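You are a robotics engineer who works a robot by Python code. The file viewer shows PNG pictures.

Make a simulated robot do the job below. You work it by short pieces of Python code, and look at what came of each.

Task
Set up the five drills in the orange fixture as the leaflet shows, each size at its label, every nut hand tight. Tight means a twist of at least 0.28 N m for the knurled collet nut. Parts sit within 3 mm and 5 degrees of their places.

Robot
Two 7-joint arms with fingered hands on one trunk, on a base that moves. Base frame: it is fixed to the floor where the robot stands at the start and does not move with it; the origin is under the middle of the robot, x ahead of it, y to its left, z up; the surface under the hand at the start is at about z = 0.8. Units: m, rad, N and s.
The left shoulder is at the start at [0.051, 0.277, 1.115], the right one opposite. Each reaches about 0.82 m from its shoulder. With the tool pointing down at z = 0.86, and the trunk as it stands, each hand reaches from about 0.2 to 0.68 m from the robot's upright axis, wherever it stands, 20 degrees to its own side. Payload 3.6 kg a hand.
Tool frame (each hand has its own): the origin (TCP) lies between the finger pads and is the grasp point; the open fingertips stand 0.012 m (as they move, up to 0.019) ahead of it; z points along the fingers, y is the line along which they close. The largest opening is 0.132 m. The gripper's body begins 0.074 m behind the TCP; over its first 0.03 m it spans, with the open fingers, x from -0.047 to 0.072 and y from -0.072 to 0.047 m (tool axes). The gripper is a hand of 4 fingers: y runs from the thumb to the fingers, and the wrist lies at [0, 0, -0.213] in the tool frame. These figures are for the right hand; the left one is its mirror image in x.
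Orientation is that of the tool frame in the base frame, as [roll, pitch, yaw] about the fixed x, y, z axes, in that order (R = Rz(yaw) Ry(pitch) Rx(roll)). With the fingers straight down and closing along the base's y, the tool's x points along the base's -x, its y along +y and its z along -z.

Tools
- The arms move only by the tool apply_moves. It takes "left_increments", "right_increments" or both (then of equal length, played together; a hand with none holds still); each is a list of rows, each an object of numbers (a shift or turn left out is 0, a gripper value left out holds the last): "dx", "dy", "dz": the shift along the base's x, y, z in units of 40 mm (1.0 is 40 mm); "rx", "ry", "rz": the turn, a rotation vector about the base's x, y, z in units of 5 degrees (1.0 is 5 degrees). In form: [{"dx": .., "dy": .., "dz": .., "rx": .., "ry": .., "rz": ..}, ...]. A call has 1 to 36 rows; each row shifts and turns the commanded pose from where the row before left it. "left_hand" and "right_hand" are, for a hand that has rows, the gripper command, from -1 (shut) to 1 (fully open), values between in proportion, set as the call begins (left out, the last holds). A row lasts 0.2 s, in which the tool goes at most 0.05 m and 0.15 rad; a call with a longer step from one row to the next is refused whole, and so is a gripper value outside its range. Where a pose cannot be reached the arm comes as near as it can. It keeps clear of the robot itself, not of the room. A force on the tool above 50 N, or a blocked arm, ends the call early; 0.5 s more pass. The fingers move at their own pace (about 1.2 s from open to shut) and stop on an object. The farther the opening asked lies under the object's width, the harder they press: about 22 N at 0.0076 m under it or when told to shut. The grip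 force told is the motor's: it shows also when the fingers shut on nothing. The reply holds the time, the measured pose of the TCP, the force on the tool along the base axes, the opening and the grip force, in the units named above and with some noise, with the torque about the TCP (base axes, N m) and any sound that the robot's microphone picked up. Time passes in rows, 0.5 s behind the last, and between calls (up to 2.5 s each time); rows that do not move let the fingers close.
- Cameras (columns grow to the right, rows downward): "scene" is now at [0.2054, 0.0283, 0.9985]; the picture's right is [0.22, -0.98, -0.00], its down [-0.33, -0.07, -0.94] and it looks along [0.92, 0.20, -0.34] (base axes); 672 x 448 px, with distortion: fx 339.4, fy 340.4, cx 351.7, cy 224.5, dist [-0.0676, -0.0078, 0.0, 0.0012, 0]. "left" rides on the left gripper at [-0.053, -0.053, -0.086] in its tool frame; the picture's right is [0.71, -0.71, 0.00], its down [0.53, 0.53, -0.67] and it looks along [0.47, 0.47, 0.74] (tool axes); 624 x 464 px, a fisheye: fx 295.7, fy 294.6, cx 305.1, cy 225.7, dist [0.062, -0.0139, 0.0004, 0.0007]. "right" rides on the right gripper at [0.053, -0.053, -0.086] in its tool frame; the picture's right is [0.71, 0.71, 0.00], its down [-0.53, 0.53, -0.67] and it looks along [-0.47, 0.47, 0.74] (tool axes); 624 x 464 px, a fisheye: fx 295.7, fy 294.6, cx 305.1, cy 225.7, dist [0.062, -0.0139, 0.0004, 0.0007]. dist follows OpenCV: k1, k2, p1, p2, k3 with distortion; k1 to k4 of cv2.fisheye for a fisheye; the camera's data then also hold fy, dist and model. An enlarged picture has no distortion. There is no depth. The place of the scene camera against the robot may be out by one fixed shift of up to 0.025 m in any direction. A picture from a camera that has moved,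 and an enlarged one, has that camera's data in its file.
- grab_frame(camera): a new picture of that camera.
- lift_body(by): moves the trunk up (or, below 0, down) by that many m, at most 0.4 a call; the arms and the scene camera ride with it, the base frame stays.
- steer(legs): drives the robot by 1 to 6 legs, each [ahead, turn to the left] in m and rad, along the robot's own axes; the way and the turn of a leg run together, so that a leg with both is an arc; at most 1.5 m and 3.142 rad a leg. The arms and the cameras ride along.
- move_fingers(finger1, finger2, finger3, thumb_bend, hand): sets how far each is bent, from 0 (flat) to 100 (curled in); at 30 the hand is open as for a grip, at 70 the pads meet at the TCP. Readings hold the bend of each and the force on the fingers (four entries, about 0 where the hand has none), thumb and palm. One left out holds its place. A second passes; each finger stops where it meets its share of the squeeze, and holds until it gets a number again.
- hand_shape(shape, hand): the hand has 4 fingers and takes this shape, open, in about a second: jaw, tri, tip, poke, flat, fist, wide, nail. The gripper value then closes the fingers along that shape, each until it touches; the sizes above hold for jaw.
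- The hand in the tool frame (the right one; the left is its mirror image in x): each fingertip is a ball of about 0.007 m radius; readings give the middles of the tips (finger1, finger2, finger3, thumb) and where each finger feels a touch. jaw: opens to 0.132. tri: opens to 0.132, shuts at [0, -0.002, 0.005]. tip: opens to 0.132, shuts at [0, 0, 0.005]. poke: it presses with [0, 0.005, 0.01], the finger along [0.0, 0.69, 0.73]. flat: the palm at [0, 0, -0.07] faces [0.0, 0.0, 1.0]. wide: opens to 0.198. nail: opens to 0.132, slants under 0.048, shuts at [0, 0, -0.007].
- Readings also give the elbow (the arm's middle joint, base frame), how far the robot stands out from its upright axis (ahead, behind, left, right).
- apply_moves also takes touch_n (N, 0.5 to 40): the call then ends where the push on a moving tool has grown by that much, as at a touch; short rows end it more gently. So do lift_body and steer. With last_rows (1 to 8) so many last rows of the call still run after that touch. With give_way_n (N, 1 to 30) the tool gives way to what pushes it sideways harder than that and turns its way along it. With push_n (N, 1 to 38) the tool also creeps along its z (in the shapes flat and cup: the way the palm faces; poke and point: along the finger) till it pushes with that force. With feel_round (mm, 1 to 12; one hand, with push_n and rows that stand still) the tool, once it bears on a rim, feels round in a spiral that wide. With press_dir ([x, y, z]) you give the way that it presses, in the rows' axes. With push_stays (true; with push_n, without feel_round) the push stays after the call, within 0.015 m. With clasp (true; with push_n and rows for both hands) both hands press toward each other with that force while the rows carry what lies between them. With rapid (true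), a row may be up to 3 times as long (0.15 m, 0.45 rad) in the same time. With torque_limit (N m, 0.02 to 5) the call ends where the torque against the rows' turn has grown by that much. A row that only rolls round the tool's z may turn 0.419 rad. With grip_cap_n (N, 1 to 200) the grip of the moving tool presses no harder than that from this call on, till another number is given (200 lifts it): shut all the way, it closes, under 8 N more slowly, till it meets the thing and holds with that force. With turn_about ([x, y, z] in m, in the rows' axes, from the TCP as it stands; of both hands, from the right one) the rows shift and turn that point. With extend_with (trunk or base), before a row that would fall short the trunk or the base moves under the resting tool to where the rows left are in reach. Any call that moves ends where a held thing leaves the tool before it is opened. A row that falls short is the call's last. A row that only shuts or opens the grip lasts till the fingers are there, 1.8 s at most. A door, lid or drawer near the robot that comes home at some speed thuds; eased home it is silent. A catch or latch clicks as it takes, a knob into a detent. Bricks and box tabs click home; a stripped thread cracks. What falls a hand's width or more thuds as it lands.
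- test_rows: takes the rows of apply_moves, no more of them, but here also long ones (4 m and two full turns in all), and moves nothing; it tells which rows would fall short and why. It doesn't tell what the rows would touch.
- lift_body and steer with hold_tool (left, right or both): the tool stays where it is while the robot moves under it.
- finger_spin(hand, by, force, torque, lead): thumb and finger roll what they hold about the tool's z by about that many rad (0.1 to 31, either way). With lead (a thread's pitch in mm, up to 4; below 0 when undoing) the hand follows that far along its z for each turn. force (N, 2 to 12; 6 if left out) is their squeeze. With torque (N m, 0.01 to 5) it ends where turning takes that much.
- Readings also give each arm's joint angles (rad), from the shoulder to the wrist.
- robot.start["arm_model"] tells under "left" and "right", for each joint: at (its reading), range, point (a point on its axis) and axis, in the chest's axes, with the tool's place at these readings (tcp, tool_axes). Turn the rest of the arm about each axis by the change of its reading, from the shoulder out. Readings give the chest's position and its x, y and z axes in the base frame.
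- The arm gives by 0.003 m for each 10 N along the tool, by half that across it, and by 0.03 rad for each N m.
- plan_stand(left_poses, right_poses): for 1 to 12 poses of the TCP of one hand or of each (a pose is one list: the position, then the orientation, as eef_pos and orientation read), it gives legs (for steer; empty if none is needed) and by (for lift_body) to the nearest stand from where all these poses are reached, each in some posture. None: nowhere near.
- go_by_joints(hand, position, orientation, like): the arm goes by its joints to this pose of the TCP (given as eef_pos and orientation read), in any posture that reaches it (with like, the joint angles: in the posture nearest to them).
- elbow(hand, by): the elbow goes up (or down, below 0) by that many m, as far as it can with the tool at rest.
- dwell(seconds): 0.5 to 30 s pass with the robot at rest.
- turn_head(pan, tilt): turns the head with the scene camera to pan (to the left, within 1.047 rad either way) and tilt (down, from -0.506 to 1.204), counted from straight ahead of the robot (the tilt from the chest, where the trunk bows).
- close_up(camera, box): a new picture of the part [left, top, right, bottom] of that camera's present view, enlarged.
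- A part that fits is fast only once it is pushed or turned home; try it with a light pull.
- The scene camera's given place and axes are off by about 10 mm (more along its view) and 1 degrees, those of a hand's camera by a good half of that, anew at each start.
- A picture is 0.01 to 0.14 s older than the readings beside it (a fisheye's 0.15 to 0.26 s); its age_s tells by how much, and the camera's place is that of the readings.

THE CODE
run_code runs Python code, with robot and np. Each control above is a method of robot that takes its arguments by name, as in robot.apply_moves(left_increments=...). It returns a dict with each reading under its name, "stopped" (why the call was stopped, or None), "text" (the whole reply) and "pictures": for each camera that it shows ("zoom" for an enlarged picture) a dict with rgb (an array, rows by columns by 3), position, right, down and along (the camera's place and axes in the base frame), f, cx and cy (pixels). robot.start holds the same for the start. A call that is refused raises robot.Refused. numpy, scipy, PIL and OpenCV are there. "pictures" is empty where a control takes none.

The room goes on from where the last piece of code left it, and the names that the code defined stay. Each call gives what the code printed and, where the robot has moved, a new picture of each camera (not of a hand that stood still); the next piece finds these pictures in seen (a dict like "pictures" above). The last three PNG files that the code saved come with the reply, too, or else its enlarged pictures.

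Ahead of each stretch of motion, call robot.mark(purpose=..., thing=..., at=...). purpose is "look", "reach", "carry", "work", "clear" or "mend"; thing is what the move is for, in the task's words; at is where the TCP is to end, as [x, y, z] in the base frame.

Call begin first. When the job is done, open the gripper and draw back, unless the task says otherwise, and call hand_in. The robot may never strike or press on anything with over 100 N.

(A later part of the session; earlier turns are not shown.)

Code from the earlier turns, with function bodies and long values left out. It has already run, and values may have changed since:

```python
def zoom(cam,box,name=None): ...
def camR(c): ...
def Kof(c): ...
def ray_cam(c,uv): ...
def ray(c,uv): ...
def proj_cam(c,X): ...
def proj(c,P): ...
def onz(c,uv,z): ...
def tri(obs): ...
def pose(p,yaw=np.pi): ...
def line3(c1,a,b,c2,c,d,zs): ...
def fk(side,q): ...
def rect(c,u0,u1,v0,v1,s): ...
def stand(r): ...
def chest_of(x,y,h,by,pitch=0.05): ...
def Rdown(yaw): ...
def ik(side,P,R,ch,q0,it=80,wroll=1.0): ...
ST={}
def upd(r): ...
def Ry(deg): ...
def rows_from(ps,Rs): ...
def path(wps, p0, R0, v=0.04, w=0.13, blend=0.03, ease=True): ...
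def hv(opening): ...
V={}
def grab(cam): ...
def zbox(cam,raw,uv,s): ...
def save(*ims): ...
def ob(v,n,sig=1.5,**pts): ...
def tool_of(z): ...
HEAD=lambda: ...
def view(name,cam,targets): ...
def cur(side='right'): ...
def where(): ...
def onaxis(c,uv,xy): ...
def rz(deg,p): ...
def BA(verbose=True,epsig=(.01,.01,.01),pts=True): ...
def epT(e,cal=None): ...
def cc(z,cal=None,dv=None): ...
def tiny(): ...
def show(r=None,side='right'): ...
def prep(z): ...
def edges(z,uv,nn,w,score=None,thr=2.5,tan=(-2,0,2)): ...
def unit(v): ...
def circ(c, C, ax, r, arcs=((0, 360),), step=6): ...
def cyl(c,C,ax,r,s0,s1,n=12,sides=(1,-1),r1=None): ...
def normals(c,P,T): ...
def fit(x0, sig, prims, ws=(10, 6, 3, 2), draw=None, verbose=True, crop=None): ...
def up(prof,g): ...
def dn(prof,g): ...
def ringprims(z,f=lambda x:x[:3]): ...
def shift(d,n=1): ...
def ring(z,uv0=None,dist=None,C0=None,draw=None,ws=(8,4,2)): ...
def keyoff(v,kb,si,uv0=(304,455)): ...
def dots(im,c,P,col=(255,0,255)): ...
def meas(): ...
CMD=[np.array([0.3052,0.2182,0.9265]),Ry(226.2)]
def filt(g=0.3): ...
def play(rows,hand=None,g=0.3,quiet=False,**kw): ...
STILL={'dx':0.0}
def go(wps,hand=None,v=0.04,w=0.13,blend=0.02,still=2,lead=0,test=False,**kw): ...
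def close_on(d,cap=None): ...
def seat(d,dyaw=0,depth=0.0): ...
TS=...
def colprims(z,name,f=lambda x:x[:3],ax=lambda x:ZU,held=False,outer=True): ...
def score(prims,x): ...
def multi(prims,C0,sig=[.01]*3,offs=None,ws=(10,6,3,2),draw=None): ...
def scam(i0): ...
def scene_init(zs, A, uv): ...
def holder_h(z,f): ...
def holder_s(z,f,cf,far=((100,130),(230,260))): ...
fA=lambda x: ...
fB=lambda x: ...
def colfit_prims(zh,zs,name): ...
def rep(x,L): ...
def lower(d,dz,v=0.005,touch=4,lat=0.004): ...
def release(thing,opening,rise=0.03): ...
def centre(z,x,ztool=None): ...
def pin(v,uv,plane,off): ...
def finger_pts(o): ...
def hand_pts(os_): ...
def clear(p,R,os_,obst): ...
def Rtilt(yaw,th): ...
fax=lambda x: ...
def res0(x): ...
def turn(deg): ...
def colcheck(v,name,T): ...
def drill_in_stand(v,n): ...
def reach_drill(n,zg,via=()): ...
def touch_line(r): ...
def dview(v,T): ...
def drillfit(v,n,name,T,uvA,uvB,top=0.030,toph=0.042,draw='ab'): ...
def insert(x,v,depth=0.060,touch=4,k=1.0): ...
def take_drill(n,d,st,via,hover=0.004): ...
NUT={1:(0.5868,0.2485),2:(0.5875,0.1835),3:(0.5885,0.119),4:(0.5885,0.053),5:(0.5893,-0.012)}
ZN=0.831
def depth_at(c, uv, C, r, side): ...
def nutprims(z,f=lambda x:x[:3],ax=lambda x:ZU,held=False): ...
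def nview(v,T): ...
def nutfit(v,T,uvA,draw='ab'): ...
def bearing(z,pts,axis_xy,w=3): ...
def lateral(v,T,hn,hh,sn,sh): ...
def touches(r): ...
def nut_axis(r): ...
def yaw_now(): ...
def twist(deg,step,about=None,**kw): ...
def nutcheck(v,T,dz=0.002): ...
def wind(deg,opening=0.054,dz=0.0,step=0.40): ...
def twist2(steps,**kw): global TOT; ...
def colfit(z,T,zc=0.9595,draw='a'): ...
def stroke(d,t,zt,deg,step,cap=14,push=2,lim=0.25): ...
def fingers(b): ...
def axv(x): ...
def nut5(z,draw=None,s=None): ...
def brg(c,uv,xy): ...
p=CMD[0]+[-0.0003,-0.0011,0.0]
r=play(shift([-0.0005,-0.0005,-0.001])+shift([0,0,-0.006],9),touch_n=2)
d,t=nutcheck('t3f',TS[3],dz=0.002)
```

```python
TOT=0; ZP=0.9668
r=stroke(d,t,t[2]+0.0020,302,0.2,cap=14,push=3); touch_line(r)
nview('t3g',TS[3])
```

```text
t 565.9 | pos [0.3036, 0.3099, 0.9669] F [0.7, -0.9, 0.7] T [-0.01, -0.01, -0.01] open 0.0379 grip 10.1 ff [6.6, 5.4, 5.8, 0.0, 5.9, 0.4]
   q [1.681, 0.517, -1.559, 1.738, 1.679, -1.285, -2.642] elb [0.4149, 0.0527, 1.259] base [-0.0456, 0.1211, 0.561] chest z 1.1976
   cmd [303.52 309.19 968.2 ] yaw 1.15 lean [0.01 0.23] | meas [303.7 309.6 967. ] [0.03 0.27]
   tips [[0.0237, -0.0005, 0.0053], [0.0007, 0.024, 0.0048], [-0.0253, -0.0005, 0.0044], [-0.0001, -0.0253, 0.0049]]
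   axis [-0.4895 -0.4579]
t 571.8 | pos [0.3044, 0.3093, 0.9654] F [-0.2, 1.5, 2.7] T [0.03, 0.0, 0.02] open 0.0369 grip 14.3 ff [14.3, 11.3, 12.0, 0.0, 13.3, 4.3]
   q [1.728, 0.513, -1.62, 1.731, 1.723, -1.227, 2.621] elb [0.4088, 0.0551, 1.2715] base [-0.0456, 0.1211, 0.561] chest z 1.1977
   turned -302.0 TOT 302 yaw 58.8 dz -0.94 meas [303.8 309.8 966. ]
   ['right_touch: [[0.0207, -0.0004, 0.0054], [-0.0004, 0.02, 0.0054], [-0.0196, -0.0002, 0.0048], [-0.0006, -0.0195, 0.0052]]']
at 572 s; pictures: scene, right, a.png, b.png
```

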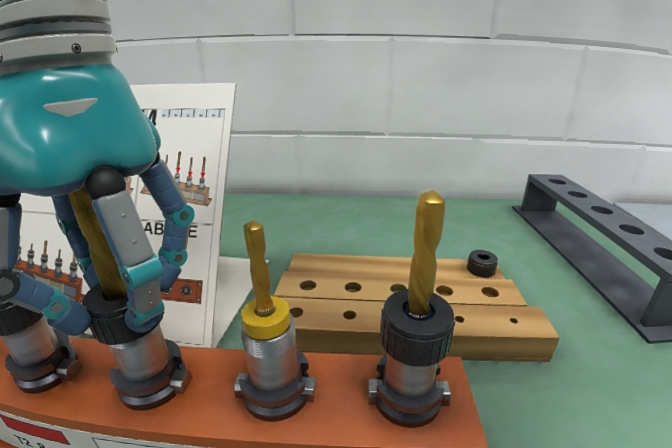

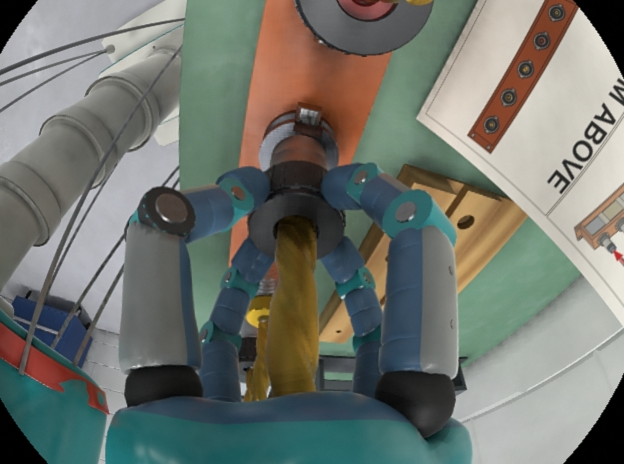

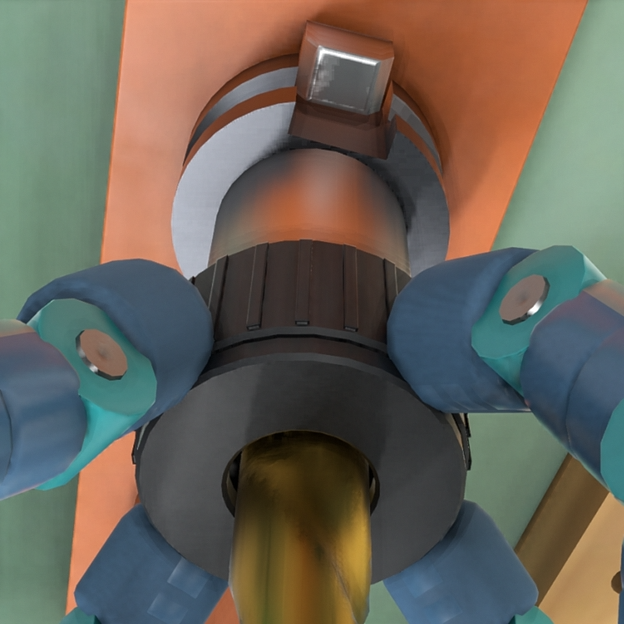

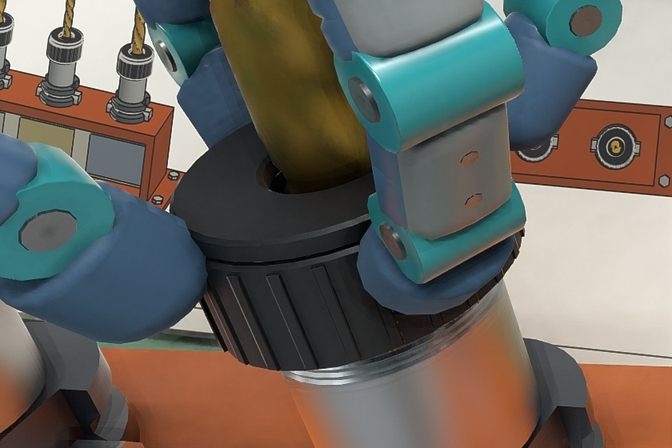

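```python
r=wind(302,dz=0.003); d,t=nutcheck('t3h',TS[3],dz=-0.002)
```

```text
t 576.2 | pos [0.3034, 0.3102, 0.9671] F [0.0, -0.4, 0.6] T [0.01, 0.01, -0.03] open 0.0539 grip 0.0 ff [0.0, 0.0, 0.0, 0.0, 0.1, 0.2]
   q [1.593, 0.508, -1.45, 1.73, 1.613, -1.389, -2.639] elb [0.4173, 0.0532, 1.2343] base [-0.0456, 0.1211, 0.561] chest z 1.1971
   cmd [303.6  309.36 969.02] yaw 1.05 lean [-0.2   0.14] | meas [303.9 309.2 968. ] [-0.15 -0.08]
   fit: n 52 of 98 med 0.24 inl 0.96
[303.2071 306.9154 966.1454] tool [-1.2732  1.3194  1.6784]
corr [-0.1764  0.1775  0.0004]
at 576 s; pictures: scene, right, a.png, b.png
```

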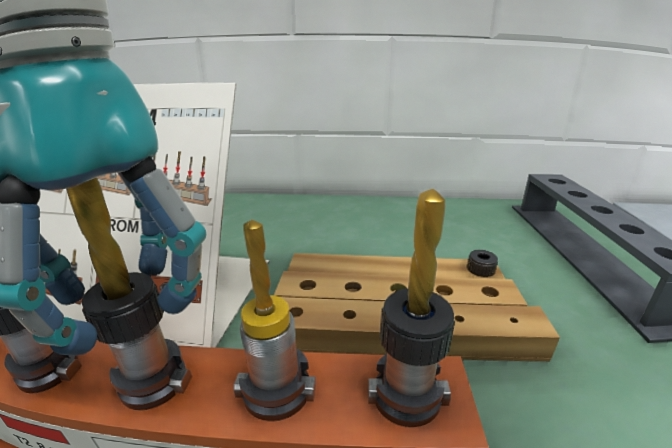

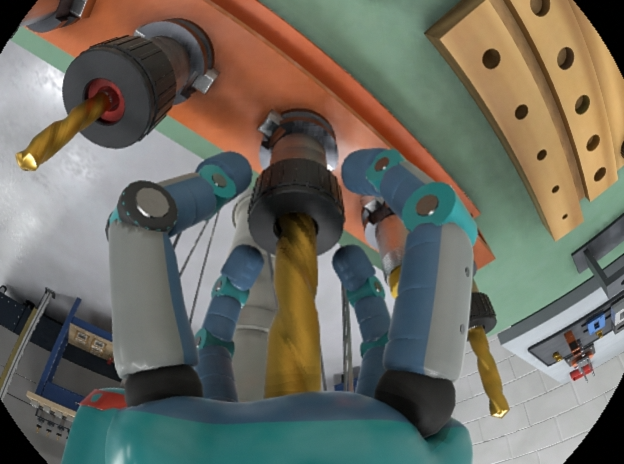

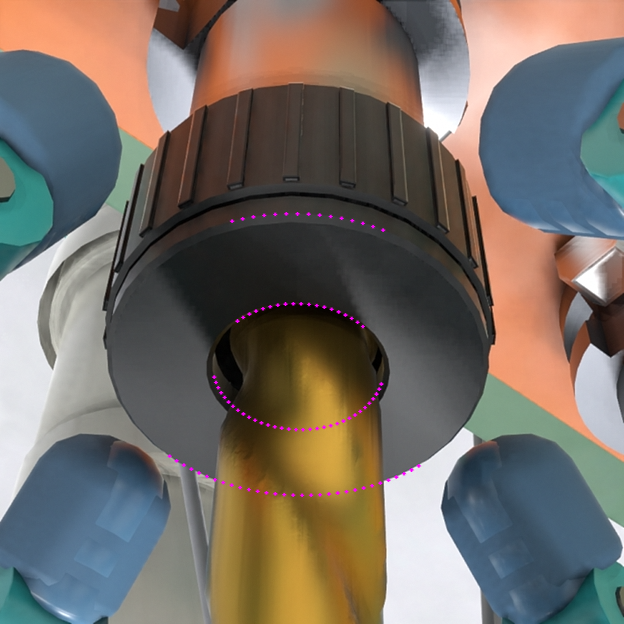

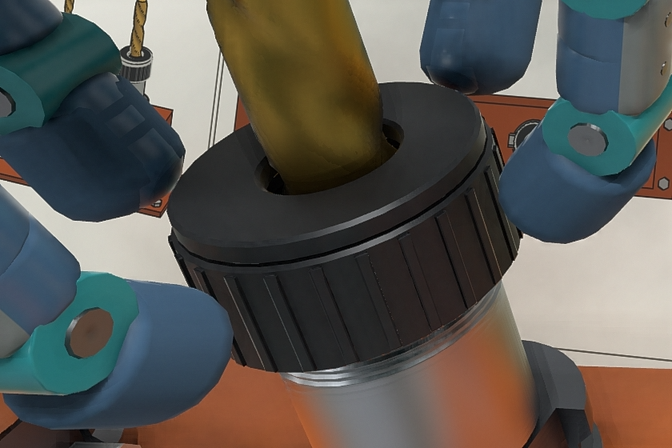

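```python
r=stroke(d*0,t,None,300,0.24,cap=13,push=2); touch_line(r)
if not r['stopped']:
    r=wind(300,dz=0.001); d,t=nutcheck('t3i',TS[3],dz=-0.002)
```

```text
t 577.5 | pos [0.3037, 0.3105, 0.9673] F [0.5, 0.0, 0.9] T [-0.02, 0.01, -0.01] open 0.0362 grip 12.8 ff [8.3, 7.6, 8.1, 0.0, 8.0, 0.0]
   q [1.595, 0.508, -1.452, 1.73, 1.613, -1.389, -2.635] elb [0.4173, 0.0532, 1.2343] base [-0.0456, 0.1211, 0.561] chest z 1.1971
   cmd [303.79 309.41 968.76] yaw 0.99 lean [-0.17  0.08] | meas [304.2 309.5 968.2] [-0.1  -0.07]
   tips [[0.0234, -0.0001, 0.0055], [-0.0007, 0.0237, 0.0043], [-0.024, 0.0001, 0.0053], [-0.0001, -0.0242, 0.0051]]
   axis [-0.0404  0.2031]
t 582.4 | pos [0.3034, 0.3104, 0.9668] F [-0.6, 1.3, 1.6] T [0.02, 0.03, 0.01] open 0.0372 grip 12.6 ff [11.3, 9.9, 10.9, 0.1, 10.2, 0.3]
   q [1.522, 0.497, -1.368, 1.726, 1.559, -1.464, 2.595] elb [0.4234, 0.0466, 1.2103] base [-0.0456, 0.1211, 0.561] chest z 1.1971
   turned -300.0 TOT 602 yaw 60.9 dz -0.71 meas [303.9 309.  967.4]
   ['right_touch: [[0.0198, -0.0009, 0.0059], [0.0003, 0.0198, 0.0046], [-0.0193, 0.0006, 0.006], [0.0, -0.0205, 0.0056]]']
t 587.1 | pos [0.3039, 0.3098, 0.9667] F [0.1, 1.0, 0.4] T [0.02, 0.01, 0.01] open 0.0544 grip 0.2 ff [0.0, 0.0, 0.0, 0.0, 0.0, 0.3]
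   q [1.515, 0.496, -1.367, 1.724, 1.555, -1.468, -2.642] elb [0.4199, 0.0451, 1.2115] base [-0.0456, 0.1211, 0.561] chest z 1.1978
   cmd [303.82 309.29 968.44] yaw 0.96 lean [-0.26 -0.09] | meas [304.2 310.  967.2] [-0.55 -0.17]
   fit: n 55 of 98 med 0.29 inl 0.96
[303.6297 308.7536 964.3369] tool [-0.9276  1.5098  2.3758]
corr [ 0.1725 -0.0067 -0.0018]
at 587 s; pictures: scene, a.png, b.png
```

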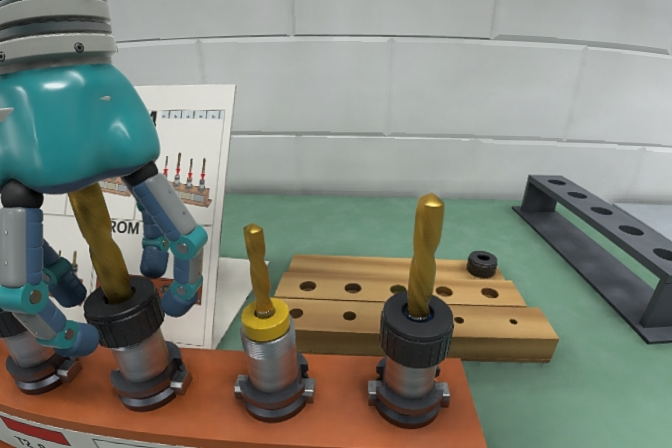

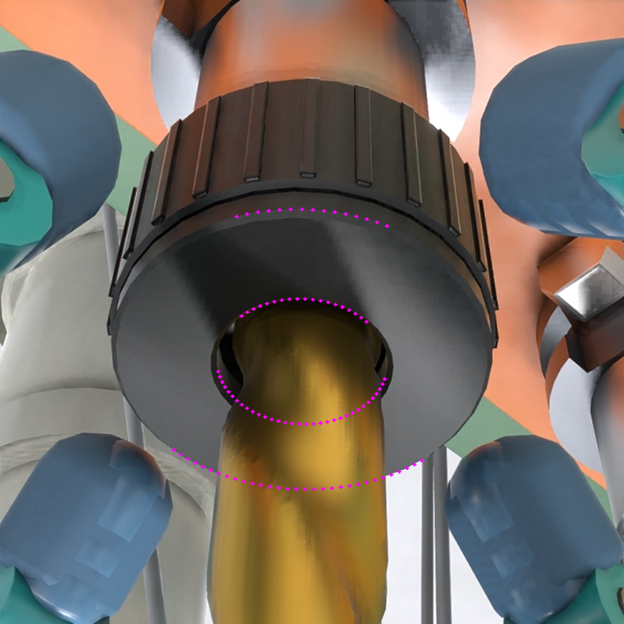

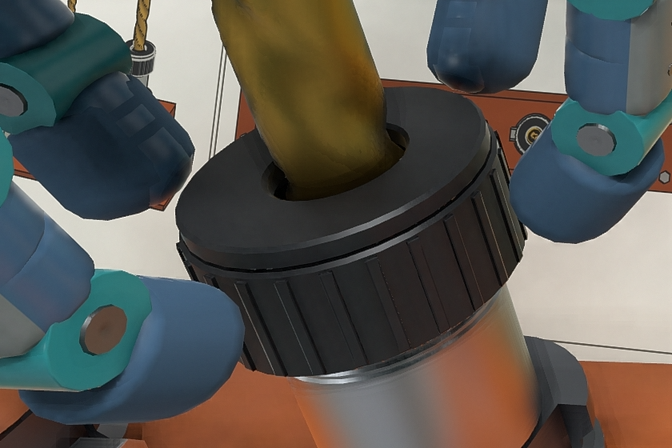

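```python
r=stroke(d*0,t,None,300,0.24,cap=12,push=2); touch_line(r); print(ST['right_fingertips'])
if not r['stopped']:
    r=wind(300,dz=0.0); d,t=nutcheck('t3j',TS[3],dz=-0.003)
```

```text
t 588.4 | pos [0.3041, 0.3092, 0.9667] F [0.2, 0.5, 0.3] T [0.01, 0.0, -0.06] open 0.0362 grip 11.8 ff [7.3, 7.2, 7.3, 0.0, 7.3, 0.1]
   q [1.515, 0.496, -1.367, 1.724, 1.555, -1.468, -2.642] elb [0.4199, 0.0451, 1.2115] base [-0.0456, 0.1211, 0.561] chest z 1.1978
   cmd [304.02 309.44 968.12] yaw 0.92 lean [-0.35 -0.12] | meas [304.5 309.8 967.4] [-0.55 -0.18]
   tips [[0.0227, 0.0001, 0.0054], [0.001, 0.0232, 0.0041], [-0.0248, -0.0002, 0.0053], [-0.0002, -0.0231, 0.0052]]
   axis [-0.5885 -0.0954]
t 593.3 | pos [0.3039, 0.3102, 0.9655] F [1.3, 2.2, 3.4] T [0.04, 0.0, 0.03] open 0.0379 grip 12.1 ff [10.5, 9.6, 9.3, 0.0, 9.8, 1.3]
   q [1.342, 0.431, -1.159, 1.717, 1.396, -1.677, 2.585] elb [0.4149, 0.0452, 1.1592] base [-0.0456, 0.1211, 0.561] chest z 1.1978
   turned -300.0 TOT 902 yaw 60.4 dz -0.49 meas [304.4 309.5 966.9]
   ['right_touch: [[0.0188, -0.0001, 0.0059], [-0.0001, 0.0193, 0.0063], [-0.0202, 0.0004, 0.0058], [0.0001, -0.0193, 0.0054]]']
[[0.0227, 0.0001, 0.0054], [0.0002, 0.023, 0.004], [-0.024, -0.0003, 0.0036], [0.0002, -0.0233, 0.0038]]
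t 598.0 | pos [0.3025, 0.3084, 0.9646] F [-0.8, 0.5, 3.1] T [-0.04, 0.01, 0.04] open 0.0557 grip 0.0 ff [0.0, 0.1, 0.1, 0.1, 0.0, 2.5]
   q [1.484, 0.483, -1.321, 1.728, 1.52, -1.518, -2.635] elb [0.42, 0.0464, 1.1969] base [-0.0456, 0.1211, 0.561] chest z 1.1966
   cmd [304.12 309.45 966.88] yaw 0.76 lean [-0.09 -0.34] | meas [302.3 308.8 965.8] [ 0.01 -0.35]
   fit: n 50 of 98 med 0.18 inl 0.98
[301.4779 308.3041 963.4789] tool [-0.6695  0.9034  2.5737]
corr [ 0.4194  0.6044 -0.0038]
at 598 s; pictures: scene, a.png, b.png
```

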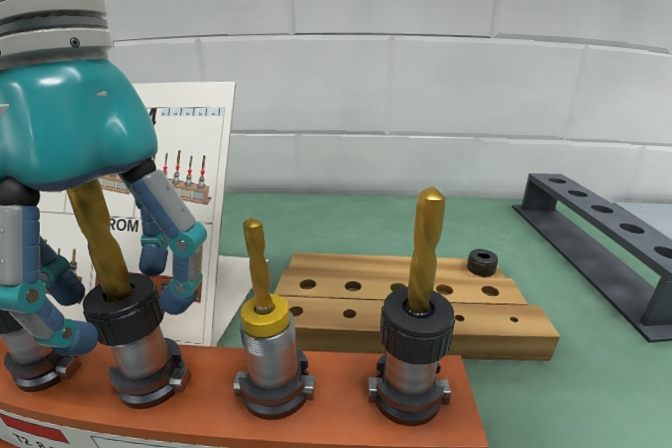

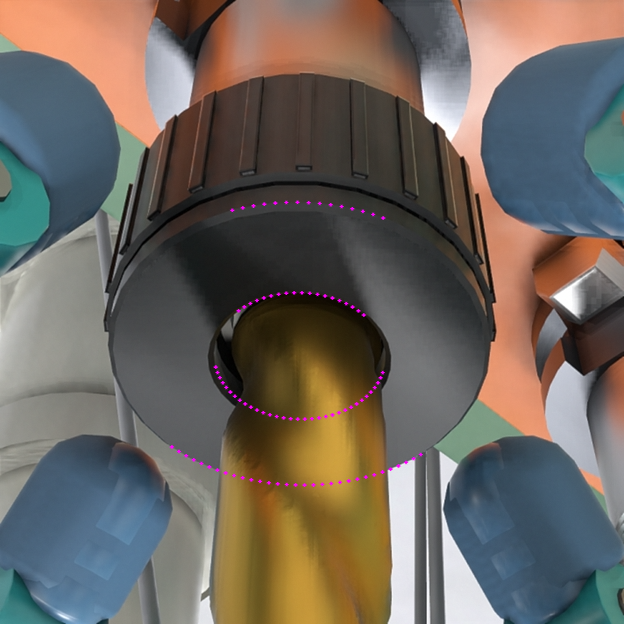

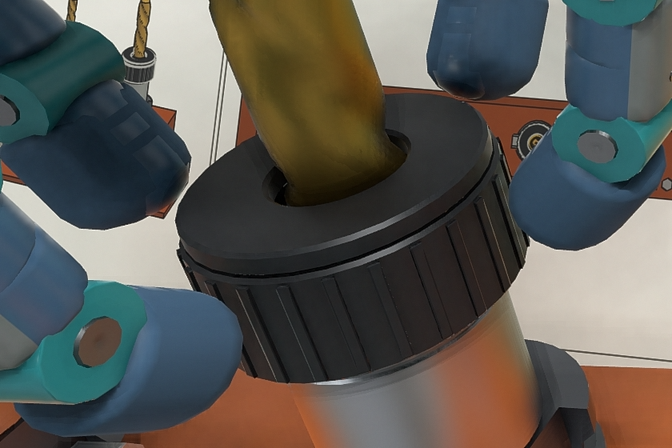

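```python
r=stroke(d*0.7,t,None,300,0.22,cap=11,push=4); touch_line(r); print(ST['right_fingertips'])
if not r['stopped']:
    r=wind(302,dz=0.0); d,t=nutcheck('t3k',TS[3],dz=-0.004)
```

```text
t 599.5 | pos [0.3046, 0.3109, 0.9659] F [0.8, -0.8, 3.3] T [0.01, -0.04, -0.04] open 0.0353 grip 10.9 ff [9.4, 9.3, 8.2, 0.1, 9.8, 2.0]
   q [1.484, 0.483, -1.321, 1.726, 1.52, -1.52, -2.634] elb [0.42, 0.0464, 1.1969] base [-0.0456, 0.1211, 0.561] chest z 1.1967
   cmd [304.13 309.61 966.83] yaw 0.71 lean [-0.07 -0.36] | meas [304.2 310.  966.7] [-0.04 -0.41]
   tips [[0.0236, -0.0005, 0.0055], [-0.0008, 0.0231, 0.0056], [-0.0235, -0.0003, 0.0053], [0.0006, -0.0242, 0.0053]]
   axis [-0.0001  0.2569]
t 604.8 | pos [0.3046, 0.3112, 0.9655] F [0.6, 1.0, 1.9] T [-0.03, 0.0, 0.05] open 0.0357 grip 11.6 ff [9.4, 8.7, 8.5, 0.1, 9.2, 3.6]
   q [1.26, 0.389, -1.054, 1.726, 1.306, -1.785, 2.564] elb [0.4071, 0.0469, 1.1282] base [-0.0456, 0.1211, 0.561] chest z 1.1966
   turned -300.0 TOT 1202 yaw 60.7 dz -0.39 meas [304.1 310.4 966.3]
   ['right_touch: [[0.02, 0.0001, 0.0057], [0.0003, 0.0201, 0.0051], [-0.0206, -0.0001, 0.0061], [0.0007, -0.0194, 0.0058]]']
[[0.0226, 0.0006, 0.0052], [-0.0009, 0.0229, 0.0044], [-0.0235, -0.0003, 0.0053], [0.0006, -0.0242, 0.0053]]
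t 609.2 | pos [0.3049, 0.3095, 0.9649] F [-0.6, -0.9, 4.3] T [0.03, 0.0, -0.01] open 0.0543 grip 0.0 ff [0.0, 0.1, 0.1, 0.0, 0.0, 3.7]
   q [1.468, 0.48, -1.304, 1.728, 1.504, -1.541, -2.665] elb [0.4181, 0.0438, 1.1916] base [-0.0456, 0.1211, 0.561] chest z 1.1965
   cmd [304.11 309.85 966.34] yaw 2.69 lean [ 0.32 -0.18] | meas [304.9 308.5 966.3] [ 0.28 -0.48]
   fit: n 50 of 98 med 0.3 inl 0.88
[303.5022 306.4193 963.3708] tool [-1.3607  0.9404  3.327 ]
corr [-0.2857  0.5473 -0.0061]
at 609 s; pictures: scene, a.png, b.png
```

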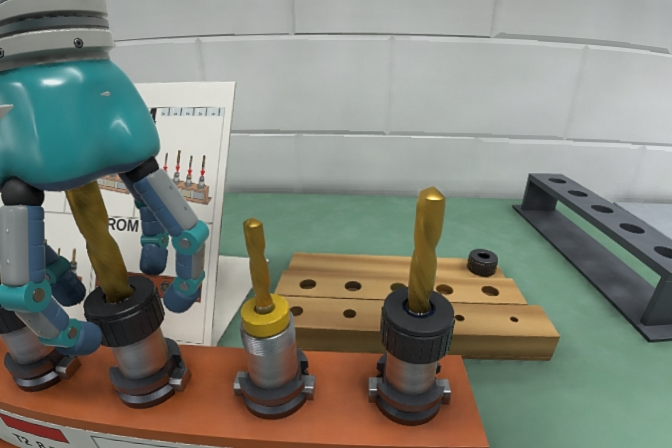

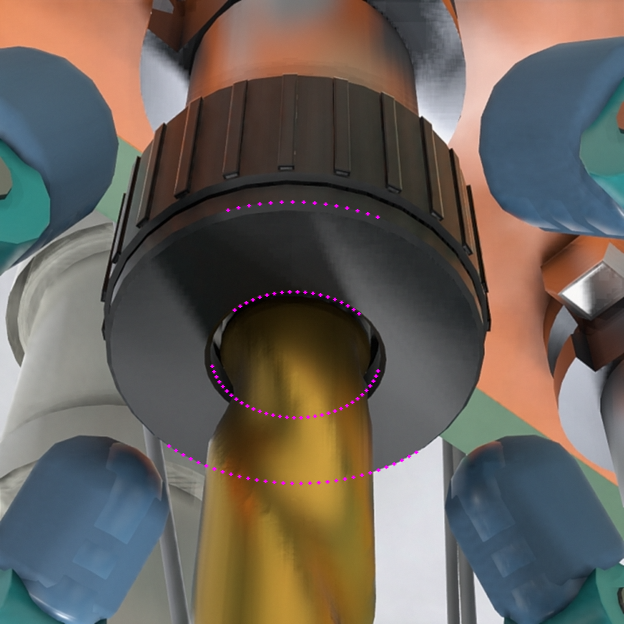

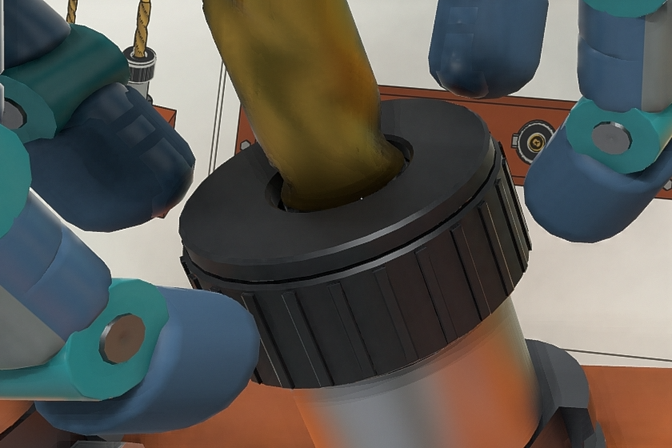

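```python
r=close_on(np.array([-0.0002,0.0004,0]),cap=12); print(nut_axis(r)*1000)
assert sorted(ST['right_finger forces'])[-4]>2
r=twist2([0.19]*17+[0.105]*19,push_n=5,torque_limit=0.25); touch_line(r); print(ST['right_fingertips'])
nview('t3l',TS[3])
```

```text
t 610.5 | pos [0.3052, 0.3098, 0.9649] F [1.6, 1.4, 4.2] T [0.04, 0.0, 0.0] open 0.0352 grip 11.9 ff [6.1, 5.3, 5.2, 0.0, 6.3, 3.7]
   q [1.468, 0.48, -1.304, 1.726, 1.503, -1.539, -2.667] elb [0.4181, 0.0438, 1.1916] base [-0.0456, 0.1211, 0.561] chest z 1.1965
   cmd [304.42 309.53 966.33] yaw 2.65 lean [ 0.31 -0.25] | meas [305.1 308.8 966.3] [ 0.28 -0.4 ]
   tips [[0.0228, -0.0001, 0.0054], [0.0002, 0.0225, 0.0051], [-0.0254, -0.0003, 0.0053], [0.0, -0.0245, 0.0057]]
[-1.4608 -1.243 ]
t 618.4 | pos [0.3045, 0.3118, 0.9651] F [0.6, 2.2, 3.9] T [0.01, -0.02, 0.14] open 0.0351 grip 11.8 ff [11.5, 11.0, 10.0, 0.0, 10.5, 4.8]
   q [1.244, 0.384, -1.037, 1.728, 1.292, -1.794, 2.213] elb [0.406, 0.0458, 1.1242] base [-0.0456, 0.121, 0.561] chest z 1.1965
   >> ['stopped in row 34 (right hand): the torque grew by the amount asked; the commanded pose is now the measured one']
   turned -282.1 TOT 1484 yaw 80.5 dz -0.43 meas [304.5 311.  965.9]
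   ['right_touch: [[0.0195, -0.001, 0.0062], [0.0004, 0.0186, 0.0052], [-0.0197, 0.0002, 0.0055], [-0.0003, -0.0199, 0.0052]]']
[[0.0217, -0.0002, 0.0054], [0.0002, 0.0225, 0.0051], [-0.0236, -0.0005, 0.0057], [-0.0002, -0.0236, 0.0049]]
at 618 s; pictures: scene, right, a.png, b.png
```

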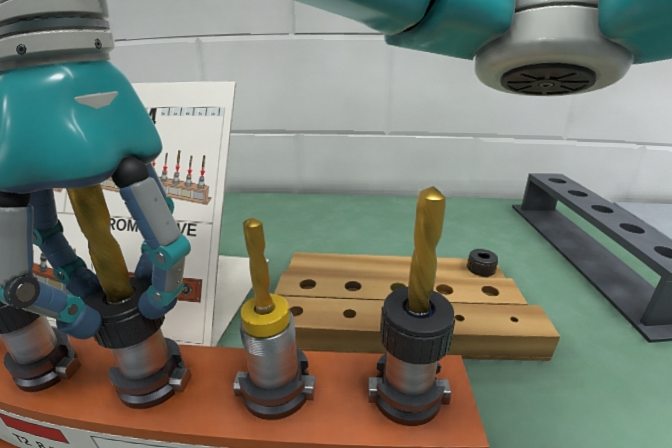

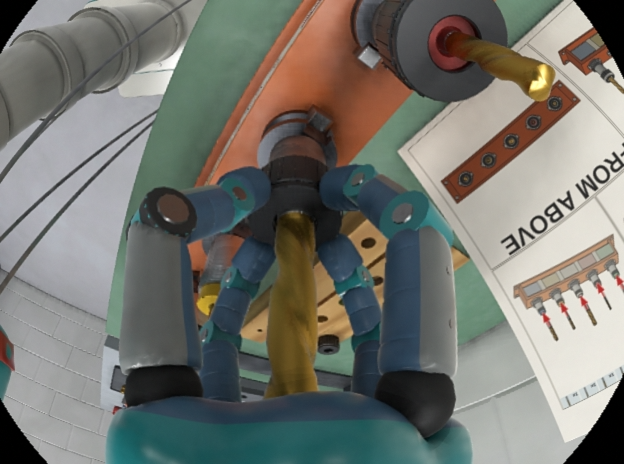

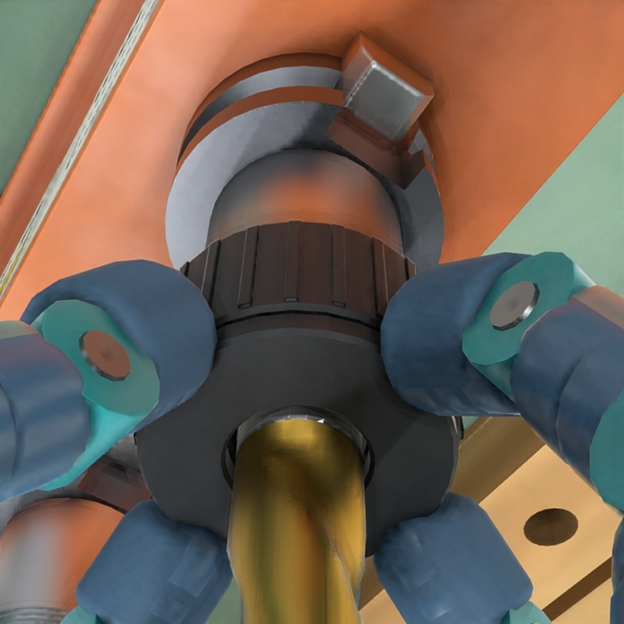

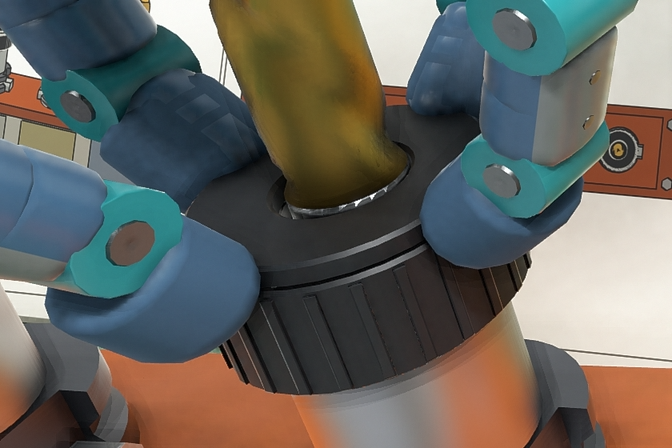

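```python
r=play([dict(rz=-1.0/5)]*7+[STILL,STILL],hand=-1,grip_cap_n=15,push_n=6,torque_limit=0.45); touch_line(r); print(ST['right_fingertips'])
nview('t3m',TS[3])
```

```text
t 620.7 | pos [0.3047, 0.3118, 0.9649] F [1.1, 1.1, 7.7] T [-0.03, 0.02, 0.35] open 0.0354 grip 15.2 ff [14.4, 14.8, 12.7, 0.1, 13.4, 6.3]
   q [1.236, 0.38, -1.028, 1.73, 1.279, -1.803, 2.321] elb [0.4042, 0.0436, 1.1218] base [-0.0456, 0.1211, 0.561] chest z 1.1966
   cmd [304.5  310.34 965.65] yaw 73.64 lean [0.31 0.32] | meas [304.6 311.2 965.6] [0.3  0.52]
   ['right_touch: [[0.0195, -0.0006, 0.0039], [-0.0001, 0.0195, 0.0042], [-0.0203, -0.0001, 0.005], [-0.0003, -0.0197, 0.0055]]']
[[0.0217, -0.0002, 0.0054], [0.0007, 0.0226, 0.0048], [-0.0236, -0.0005, 0.0057], [-0.0002, -0.0236, 0.0049]]
at 621 s; pictures: scene, right, a.png, b.png
```

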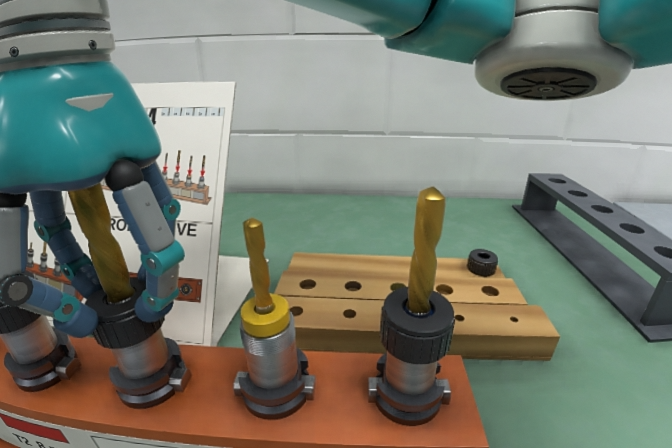

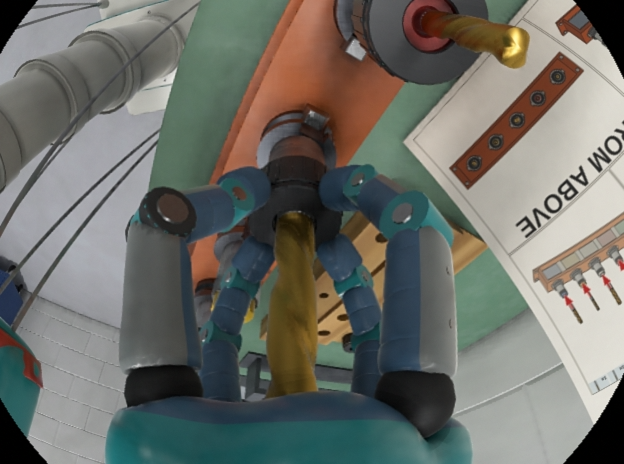

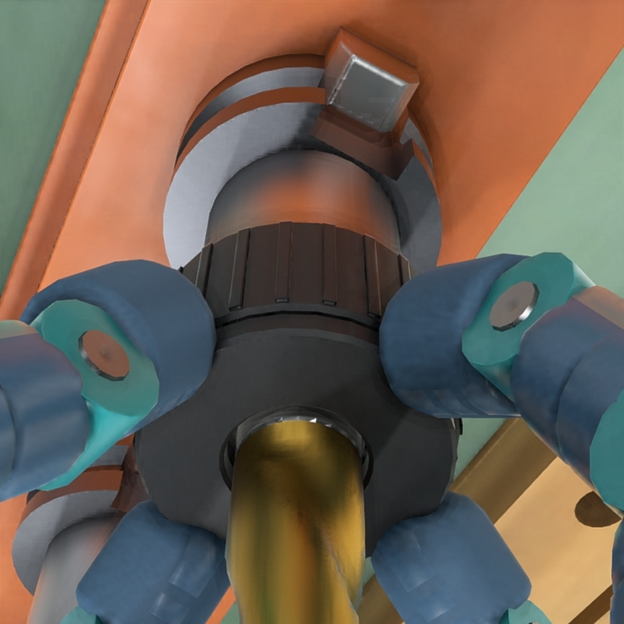

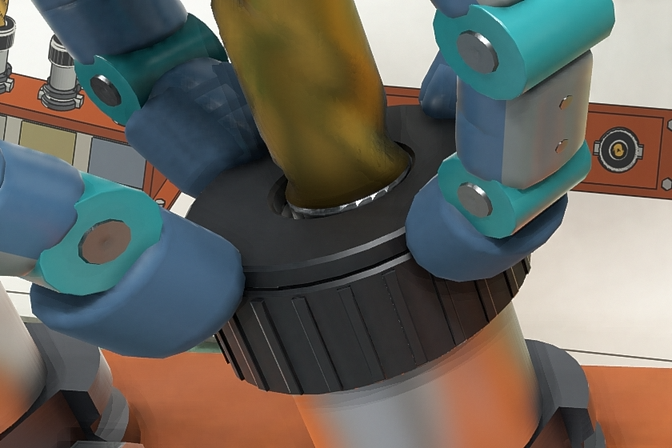

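```python
r=play([STILL]+[dict(rz=-1.6/5)]*4,hand=-1,grip_cap_n=19,push_n=7,torque_limit=0.28); touch_line(r); print(ST['right_fingertips'])
nview('t3n',TS[3])
```

```text
t 622.2 | pos [0.3047, 0.3116, 0.9648] F [0.6, 0.7, 7.8] T [-0.02, 0.02, 0.35] open 0.0358 grip 19.1 ff [17.9, 18.8, 16.8, 0.0, 17.5, 6.4]
   q [1.229, 0.375, -1.018, 1.73, 1.271, -1.815, 2.428] elb [0.4039, 0.0461, 1.1157] base [-0.0456, 0.1211, 0.561] chest z 1.1965
   cmd [304.6  310.4  965.69] yaw 67.41 lean [0.37 0.32] | meas [304.8 310.5 965.7] [0.43 0.41]
   ['right_touch: [[0.0191, 0.0002, 0.0048], [-0.0001, 0.0194, 0.0047], [-0.0199, -0.0001, 0.0058], [0.0004, -0.0195, 0.0051]]']
[[0.0217, -0.0002, 0.0054], [-0.0005, 0.022, 0.0044], [-0.0237, 0.0003, 0.0036], [0.0, -0.0243, 0.0043]]
at 622 s; pictures: scene, right, a.png, b.png
```

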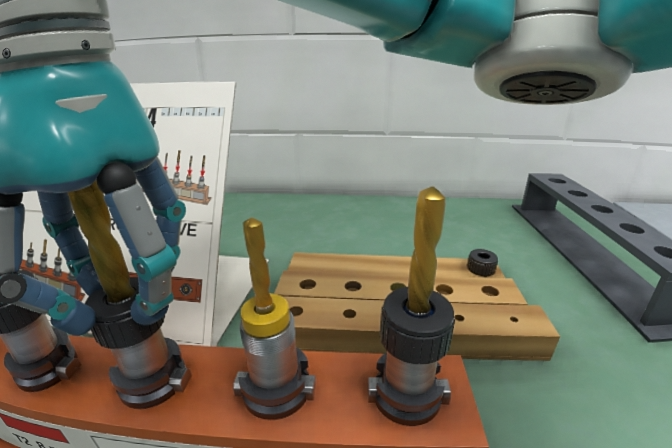

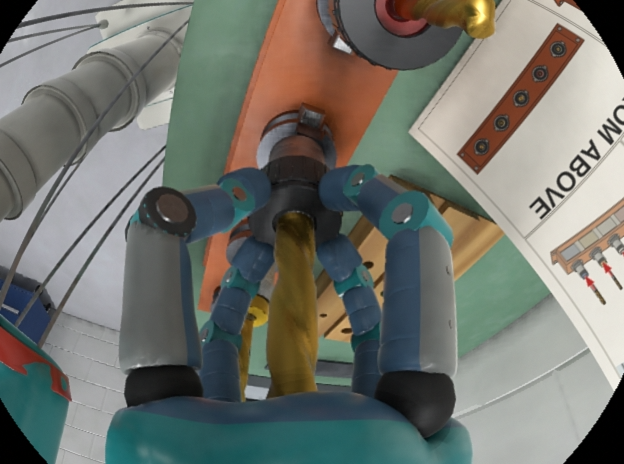

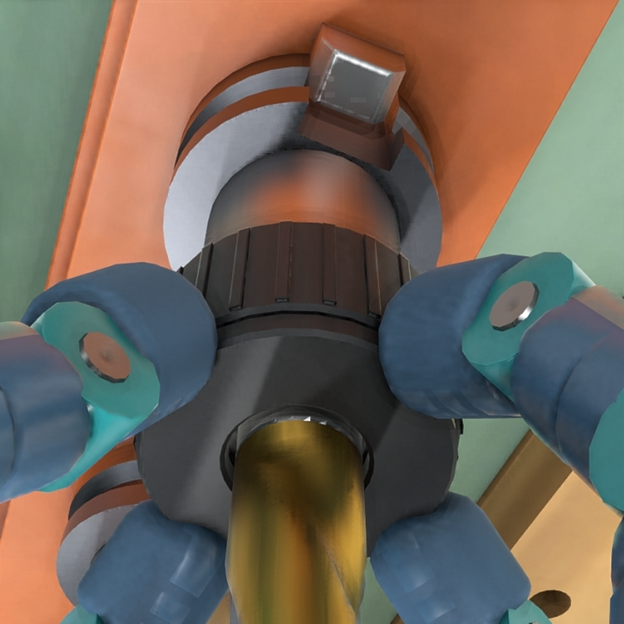

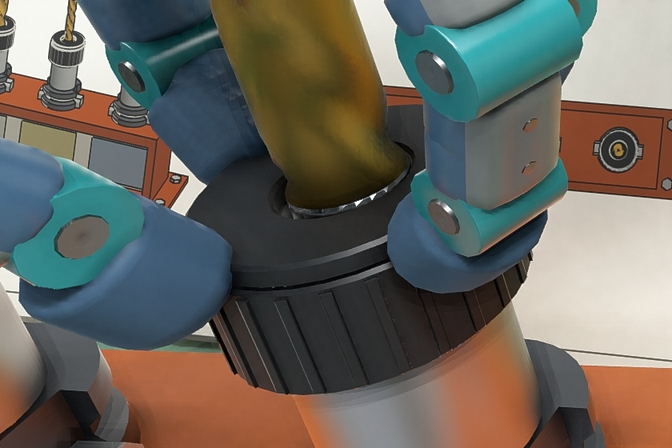

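```python
r=twist2([np.radians(1.5)]*10,push_n=7,torque_limit=0.17); touch_line(r); print(ST['right_fingertips'])
nview('t3o',TS[3])
```

```text
t 623.7 | pos [0.3047, 0.3117, 0.965] F [2.3, 0.0, 2.8] T [-0.02, 0.0, 0.43] open 0.0358 grip 18.9 ff [17.4, 19.0, 17.1, 0.1, 17.0, 5.1]
   q [1.227, 0.368, -1.012, 1.726, 1.267, -1.824, 2.477] elb [0.4056, 0.0455, 1.1158] base [-0.0456, 0.1211, 0.561] chest z 1.1965
   >> ['stopped in row 3 (right hand): the torque grew by the amount asked; the commanded pose is now the measured one']
   turned -2.4 TOT 1487 yaw 65.0 dz 0.38 meas [304.3 311.2 966.1]
   ['right_touch: [[0.0187, 0.0009, 0.0052], [0.0, 0.0186, 0.0045], [-0.0199, 0.0004, 0.0045], [-0.0003, -0.0197, 0.0049]]']
[[0.0217, -0.0002, 0.0054], [-0.0008, 0.022, 0.0046], [-0.0237, 0.0003, 0.0055], [0.0, -0.0243, 0.0043]]
at 624 s; pictures: scene, a.png, b.png
```

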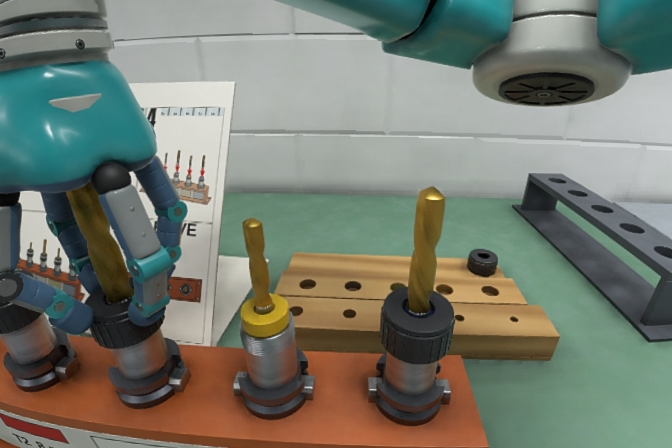

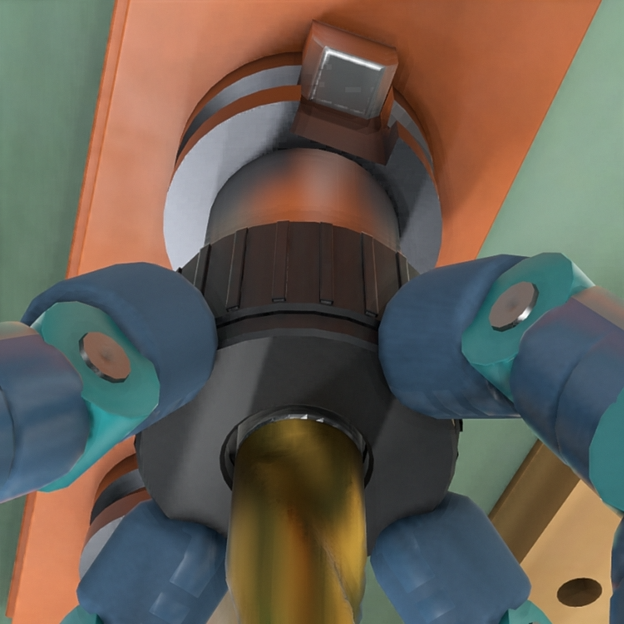

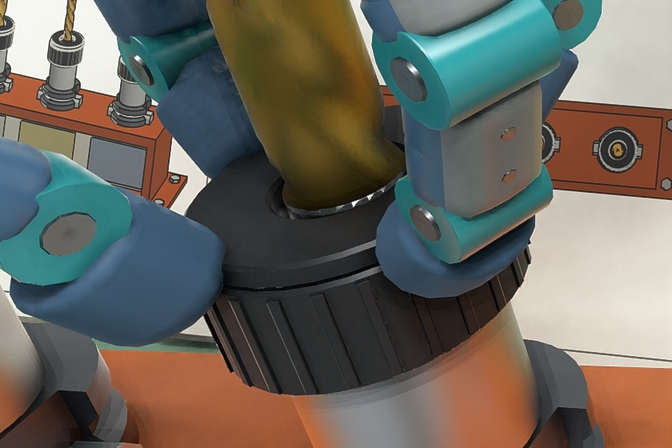

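```python
for i in range(3):
    r=upd(robot.dwell(seconds=0.6)); print(ST['time_s'],ST['right_ft_torque'],ST['right_mean force'],ST['right_finger forces'])
tiny()
```

```text
624.3 [-0.01, -0.02, 0.43] [1.86, -0.45, 3.06] [17.6, 18.9, 17.0, 0.0, 17.2, 5.0]
624.9 [-0.04, 0.01, 0.44] [1.18, -0.04, 2.94] [17.5, 18.9, 17.1, 0.1, 17.1, 5.2]
625.5 [-0.02, 0.0, 0.42] [1.54, -0.12, 2.84] [17.5, 18.7, 17.1, 0.0, 16.6, 5.1]
at 626 s; pictures: scene, t.png
```

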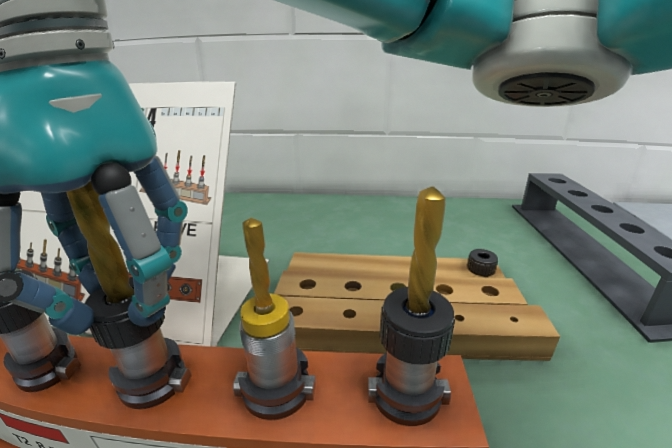

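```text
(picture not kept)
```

```python
p=CMD[0].copy()
robot.mark(purpose='clear',thing='collet nut on T3',at=[p[0],p[1],1.072])
r=go([((p[0],p[1],1.070),Ry(105))],hand=hv(0.062),lead=2,v=0.03,blend=0.006,still=0,quiet=True); show(r)
assert not r['stopped']
N=NUT[5]+np.array([0.0015,0.001]); robot.mark(purpose='reach',thing='collet nut for T4',at=[N[0],N[1],0.831])
W=[((0.325,0.295,1.078),Ry(117)),((0.42,0.20,1.06),Ry(160)),((0.575,0.0,0.91),Ry(218)),((N[0],N[1],0.85),Ry(226))]
r=go(W,v=0.04,blend=0.02,still=2)
view('Rn5','right',{'c':((*N[:2],ZN),130)}); z=V['Rn5']['c']
x=multi(nutprims(z),[N[0],N[1],ZN-0.0005],sig=[.005]*3,draw='a.png'); print(x*1000); d=centre(z,x,ztool=0.0003)
```

```text
t 628.6 | pos [0.3044, 0.3105, 1.0678] F [0.3, 1.0, -0.6] T [0.01, -0.02, -0.01] open 0.0615 grip 0.1 ff [0.0, 0.0, 0.1, 0.0, 0.1, 0.0]
   q [1.56, 0.497, -1.1, 1.716, 1.625, -1.74, 1.85] elb [0.4174, 0.0492, 1.2317] base [-0.0456, 0.1211, 0.561] chest z 1.1981
t 632.7 | pos [0.5931, -0.0126, 0.8481] F [-0.1, -0.6, -0.1] T [-0.03, 0.04, -0.03] open 0.0615 grip 0.0 ff [0.1, 0.1, 0.0, 0.0, 0.0, 0.1]
   q [0.866, 1.229, -1.091, 1.487, 1.45, -1.278, -1.365] elb [0.4183, -0.2279, 1.1499] base [-0.0456, 0.121, 0.561] chest z 1.1929
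   cmd [591.42 -11.42 849.76] yaw 225.73 lean [-0.04  0.06] | meas [592.9 -12.4 849.2] [-0.13  0.21]
   fit: n 96 of 98 med 0.17 inl 0.93
[590.0198  -8.6482 830.4371]
corr [ -2.3183   1.7162 -18.5818]
at 633 s; pictures: scene, right, a.png
```

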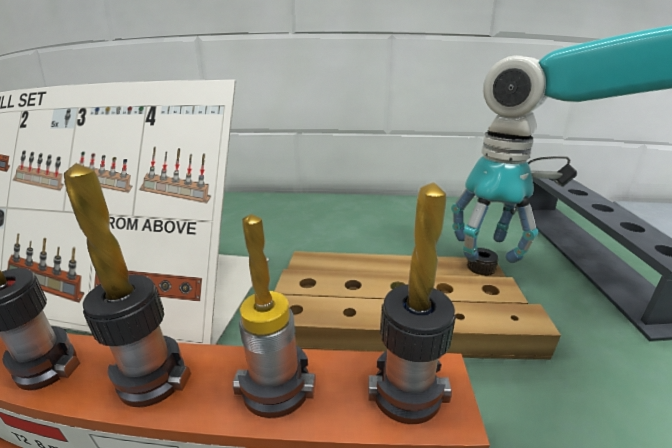

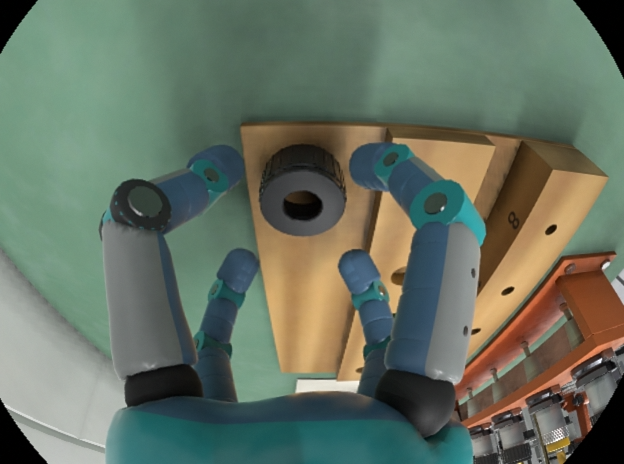

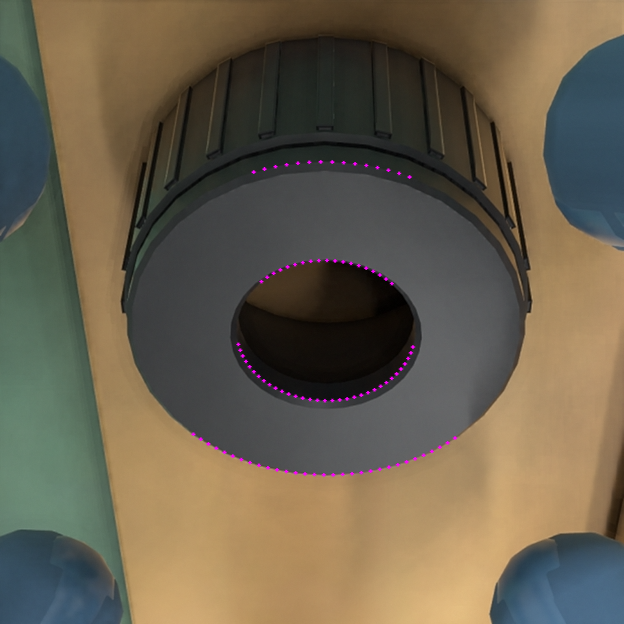

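```python
s=grab('scene'); s.update(cam='scene',head=HEAD(),view='x'); c=cc(s)
e=onz(c,[(513,208),(670,338)],0.8); print('rack edge',e)
assert e[:,1].max()<-0.135
p=CMD[0]+d
r=go([((p[0],p[1],CMD[0][2]-0.006),Ry(226)),(p,None)],v=0.012,blend=0.003,still=1,quiet=True)
r=close_on(np.zeros(3),cap=16); touch_line(r); print(nut_axis(r)*1000)
view('Rn5b','right',{'c':((300,205),150)}); z=V['Rn5b']['c']; p,R=tool_of(z)
x=multi(nutprims(z,held=True),p,sig=[.005]*3,draw='a.png'); print('tool',R.T@(x[:3]-p)*1000)
```

```text
rack edge [[ 0.8426 -0.1465  0.8   ]
 [ 0.4555 -0.2051  0.8   ]]
t 635.0 | pos [0.5901, -0.0105, 0.8282] F [0.8, -0.2, -1.1] T [0.01, 0.0, 0.0] open 0.0358 grip 15.6 ff [9.7, 9.4, 10.0, 0.1, 10.7, 0.1]
   q [0.845, 1.197, -1.101, 1.464, 1.428, -1.25, -1.372] elb [0.4146, -0.2234, 1.1368] base [-0.0456, 0.1211, 0.561] chest z 1.1928
   cmd [589.34 -10.08 830.3 ] yaw 225.79 lean [-0.05  0.05] | meas [589.6 -10.5 829.4] [-0.1   0.09]
   tips [[0.024, 0.0004, 0.0044], [-0.0006, 0.0234, 0.0052], [-0.0244, 0.0005, 0.0048], [0.0, -0.0246, 0.0049]]
   ['right_touch: [[0.0202, -0.0001, 0.0047], [0.0001, 0.0196, 0.0049], [-0.0204, 0.0, 0.005], [-0.0002, -0.0196, 0.0054]]']
[-0.1014  0.0002]
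   fit: n 82 of 82 med 0.22 inl 0.99
tool [-0.6741  1.4539  0.182 ]
at 635 s; pictures: scene, right, a.png
```

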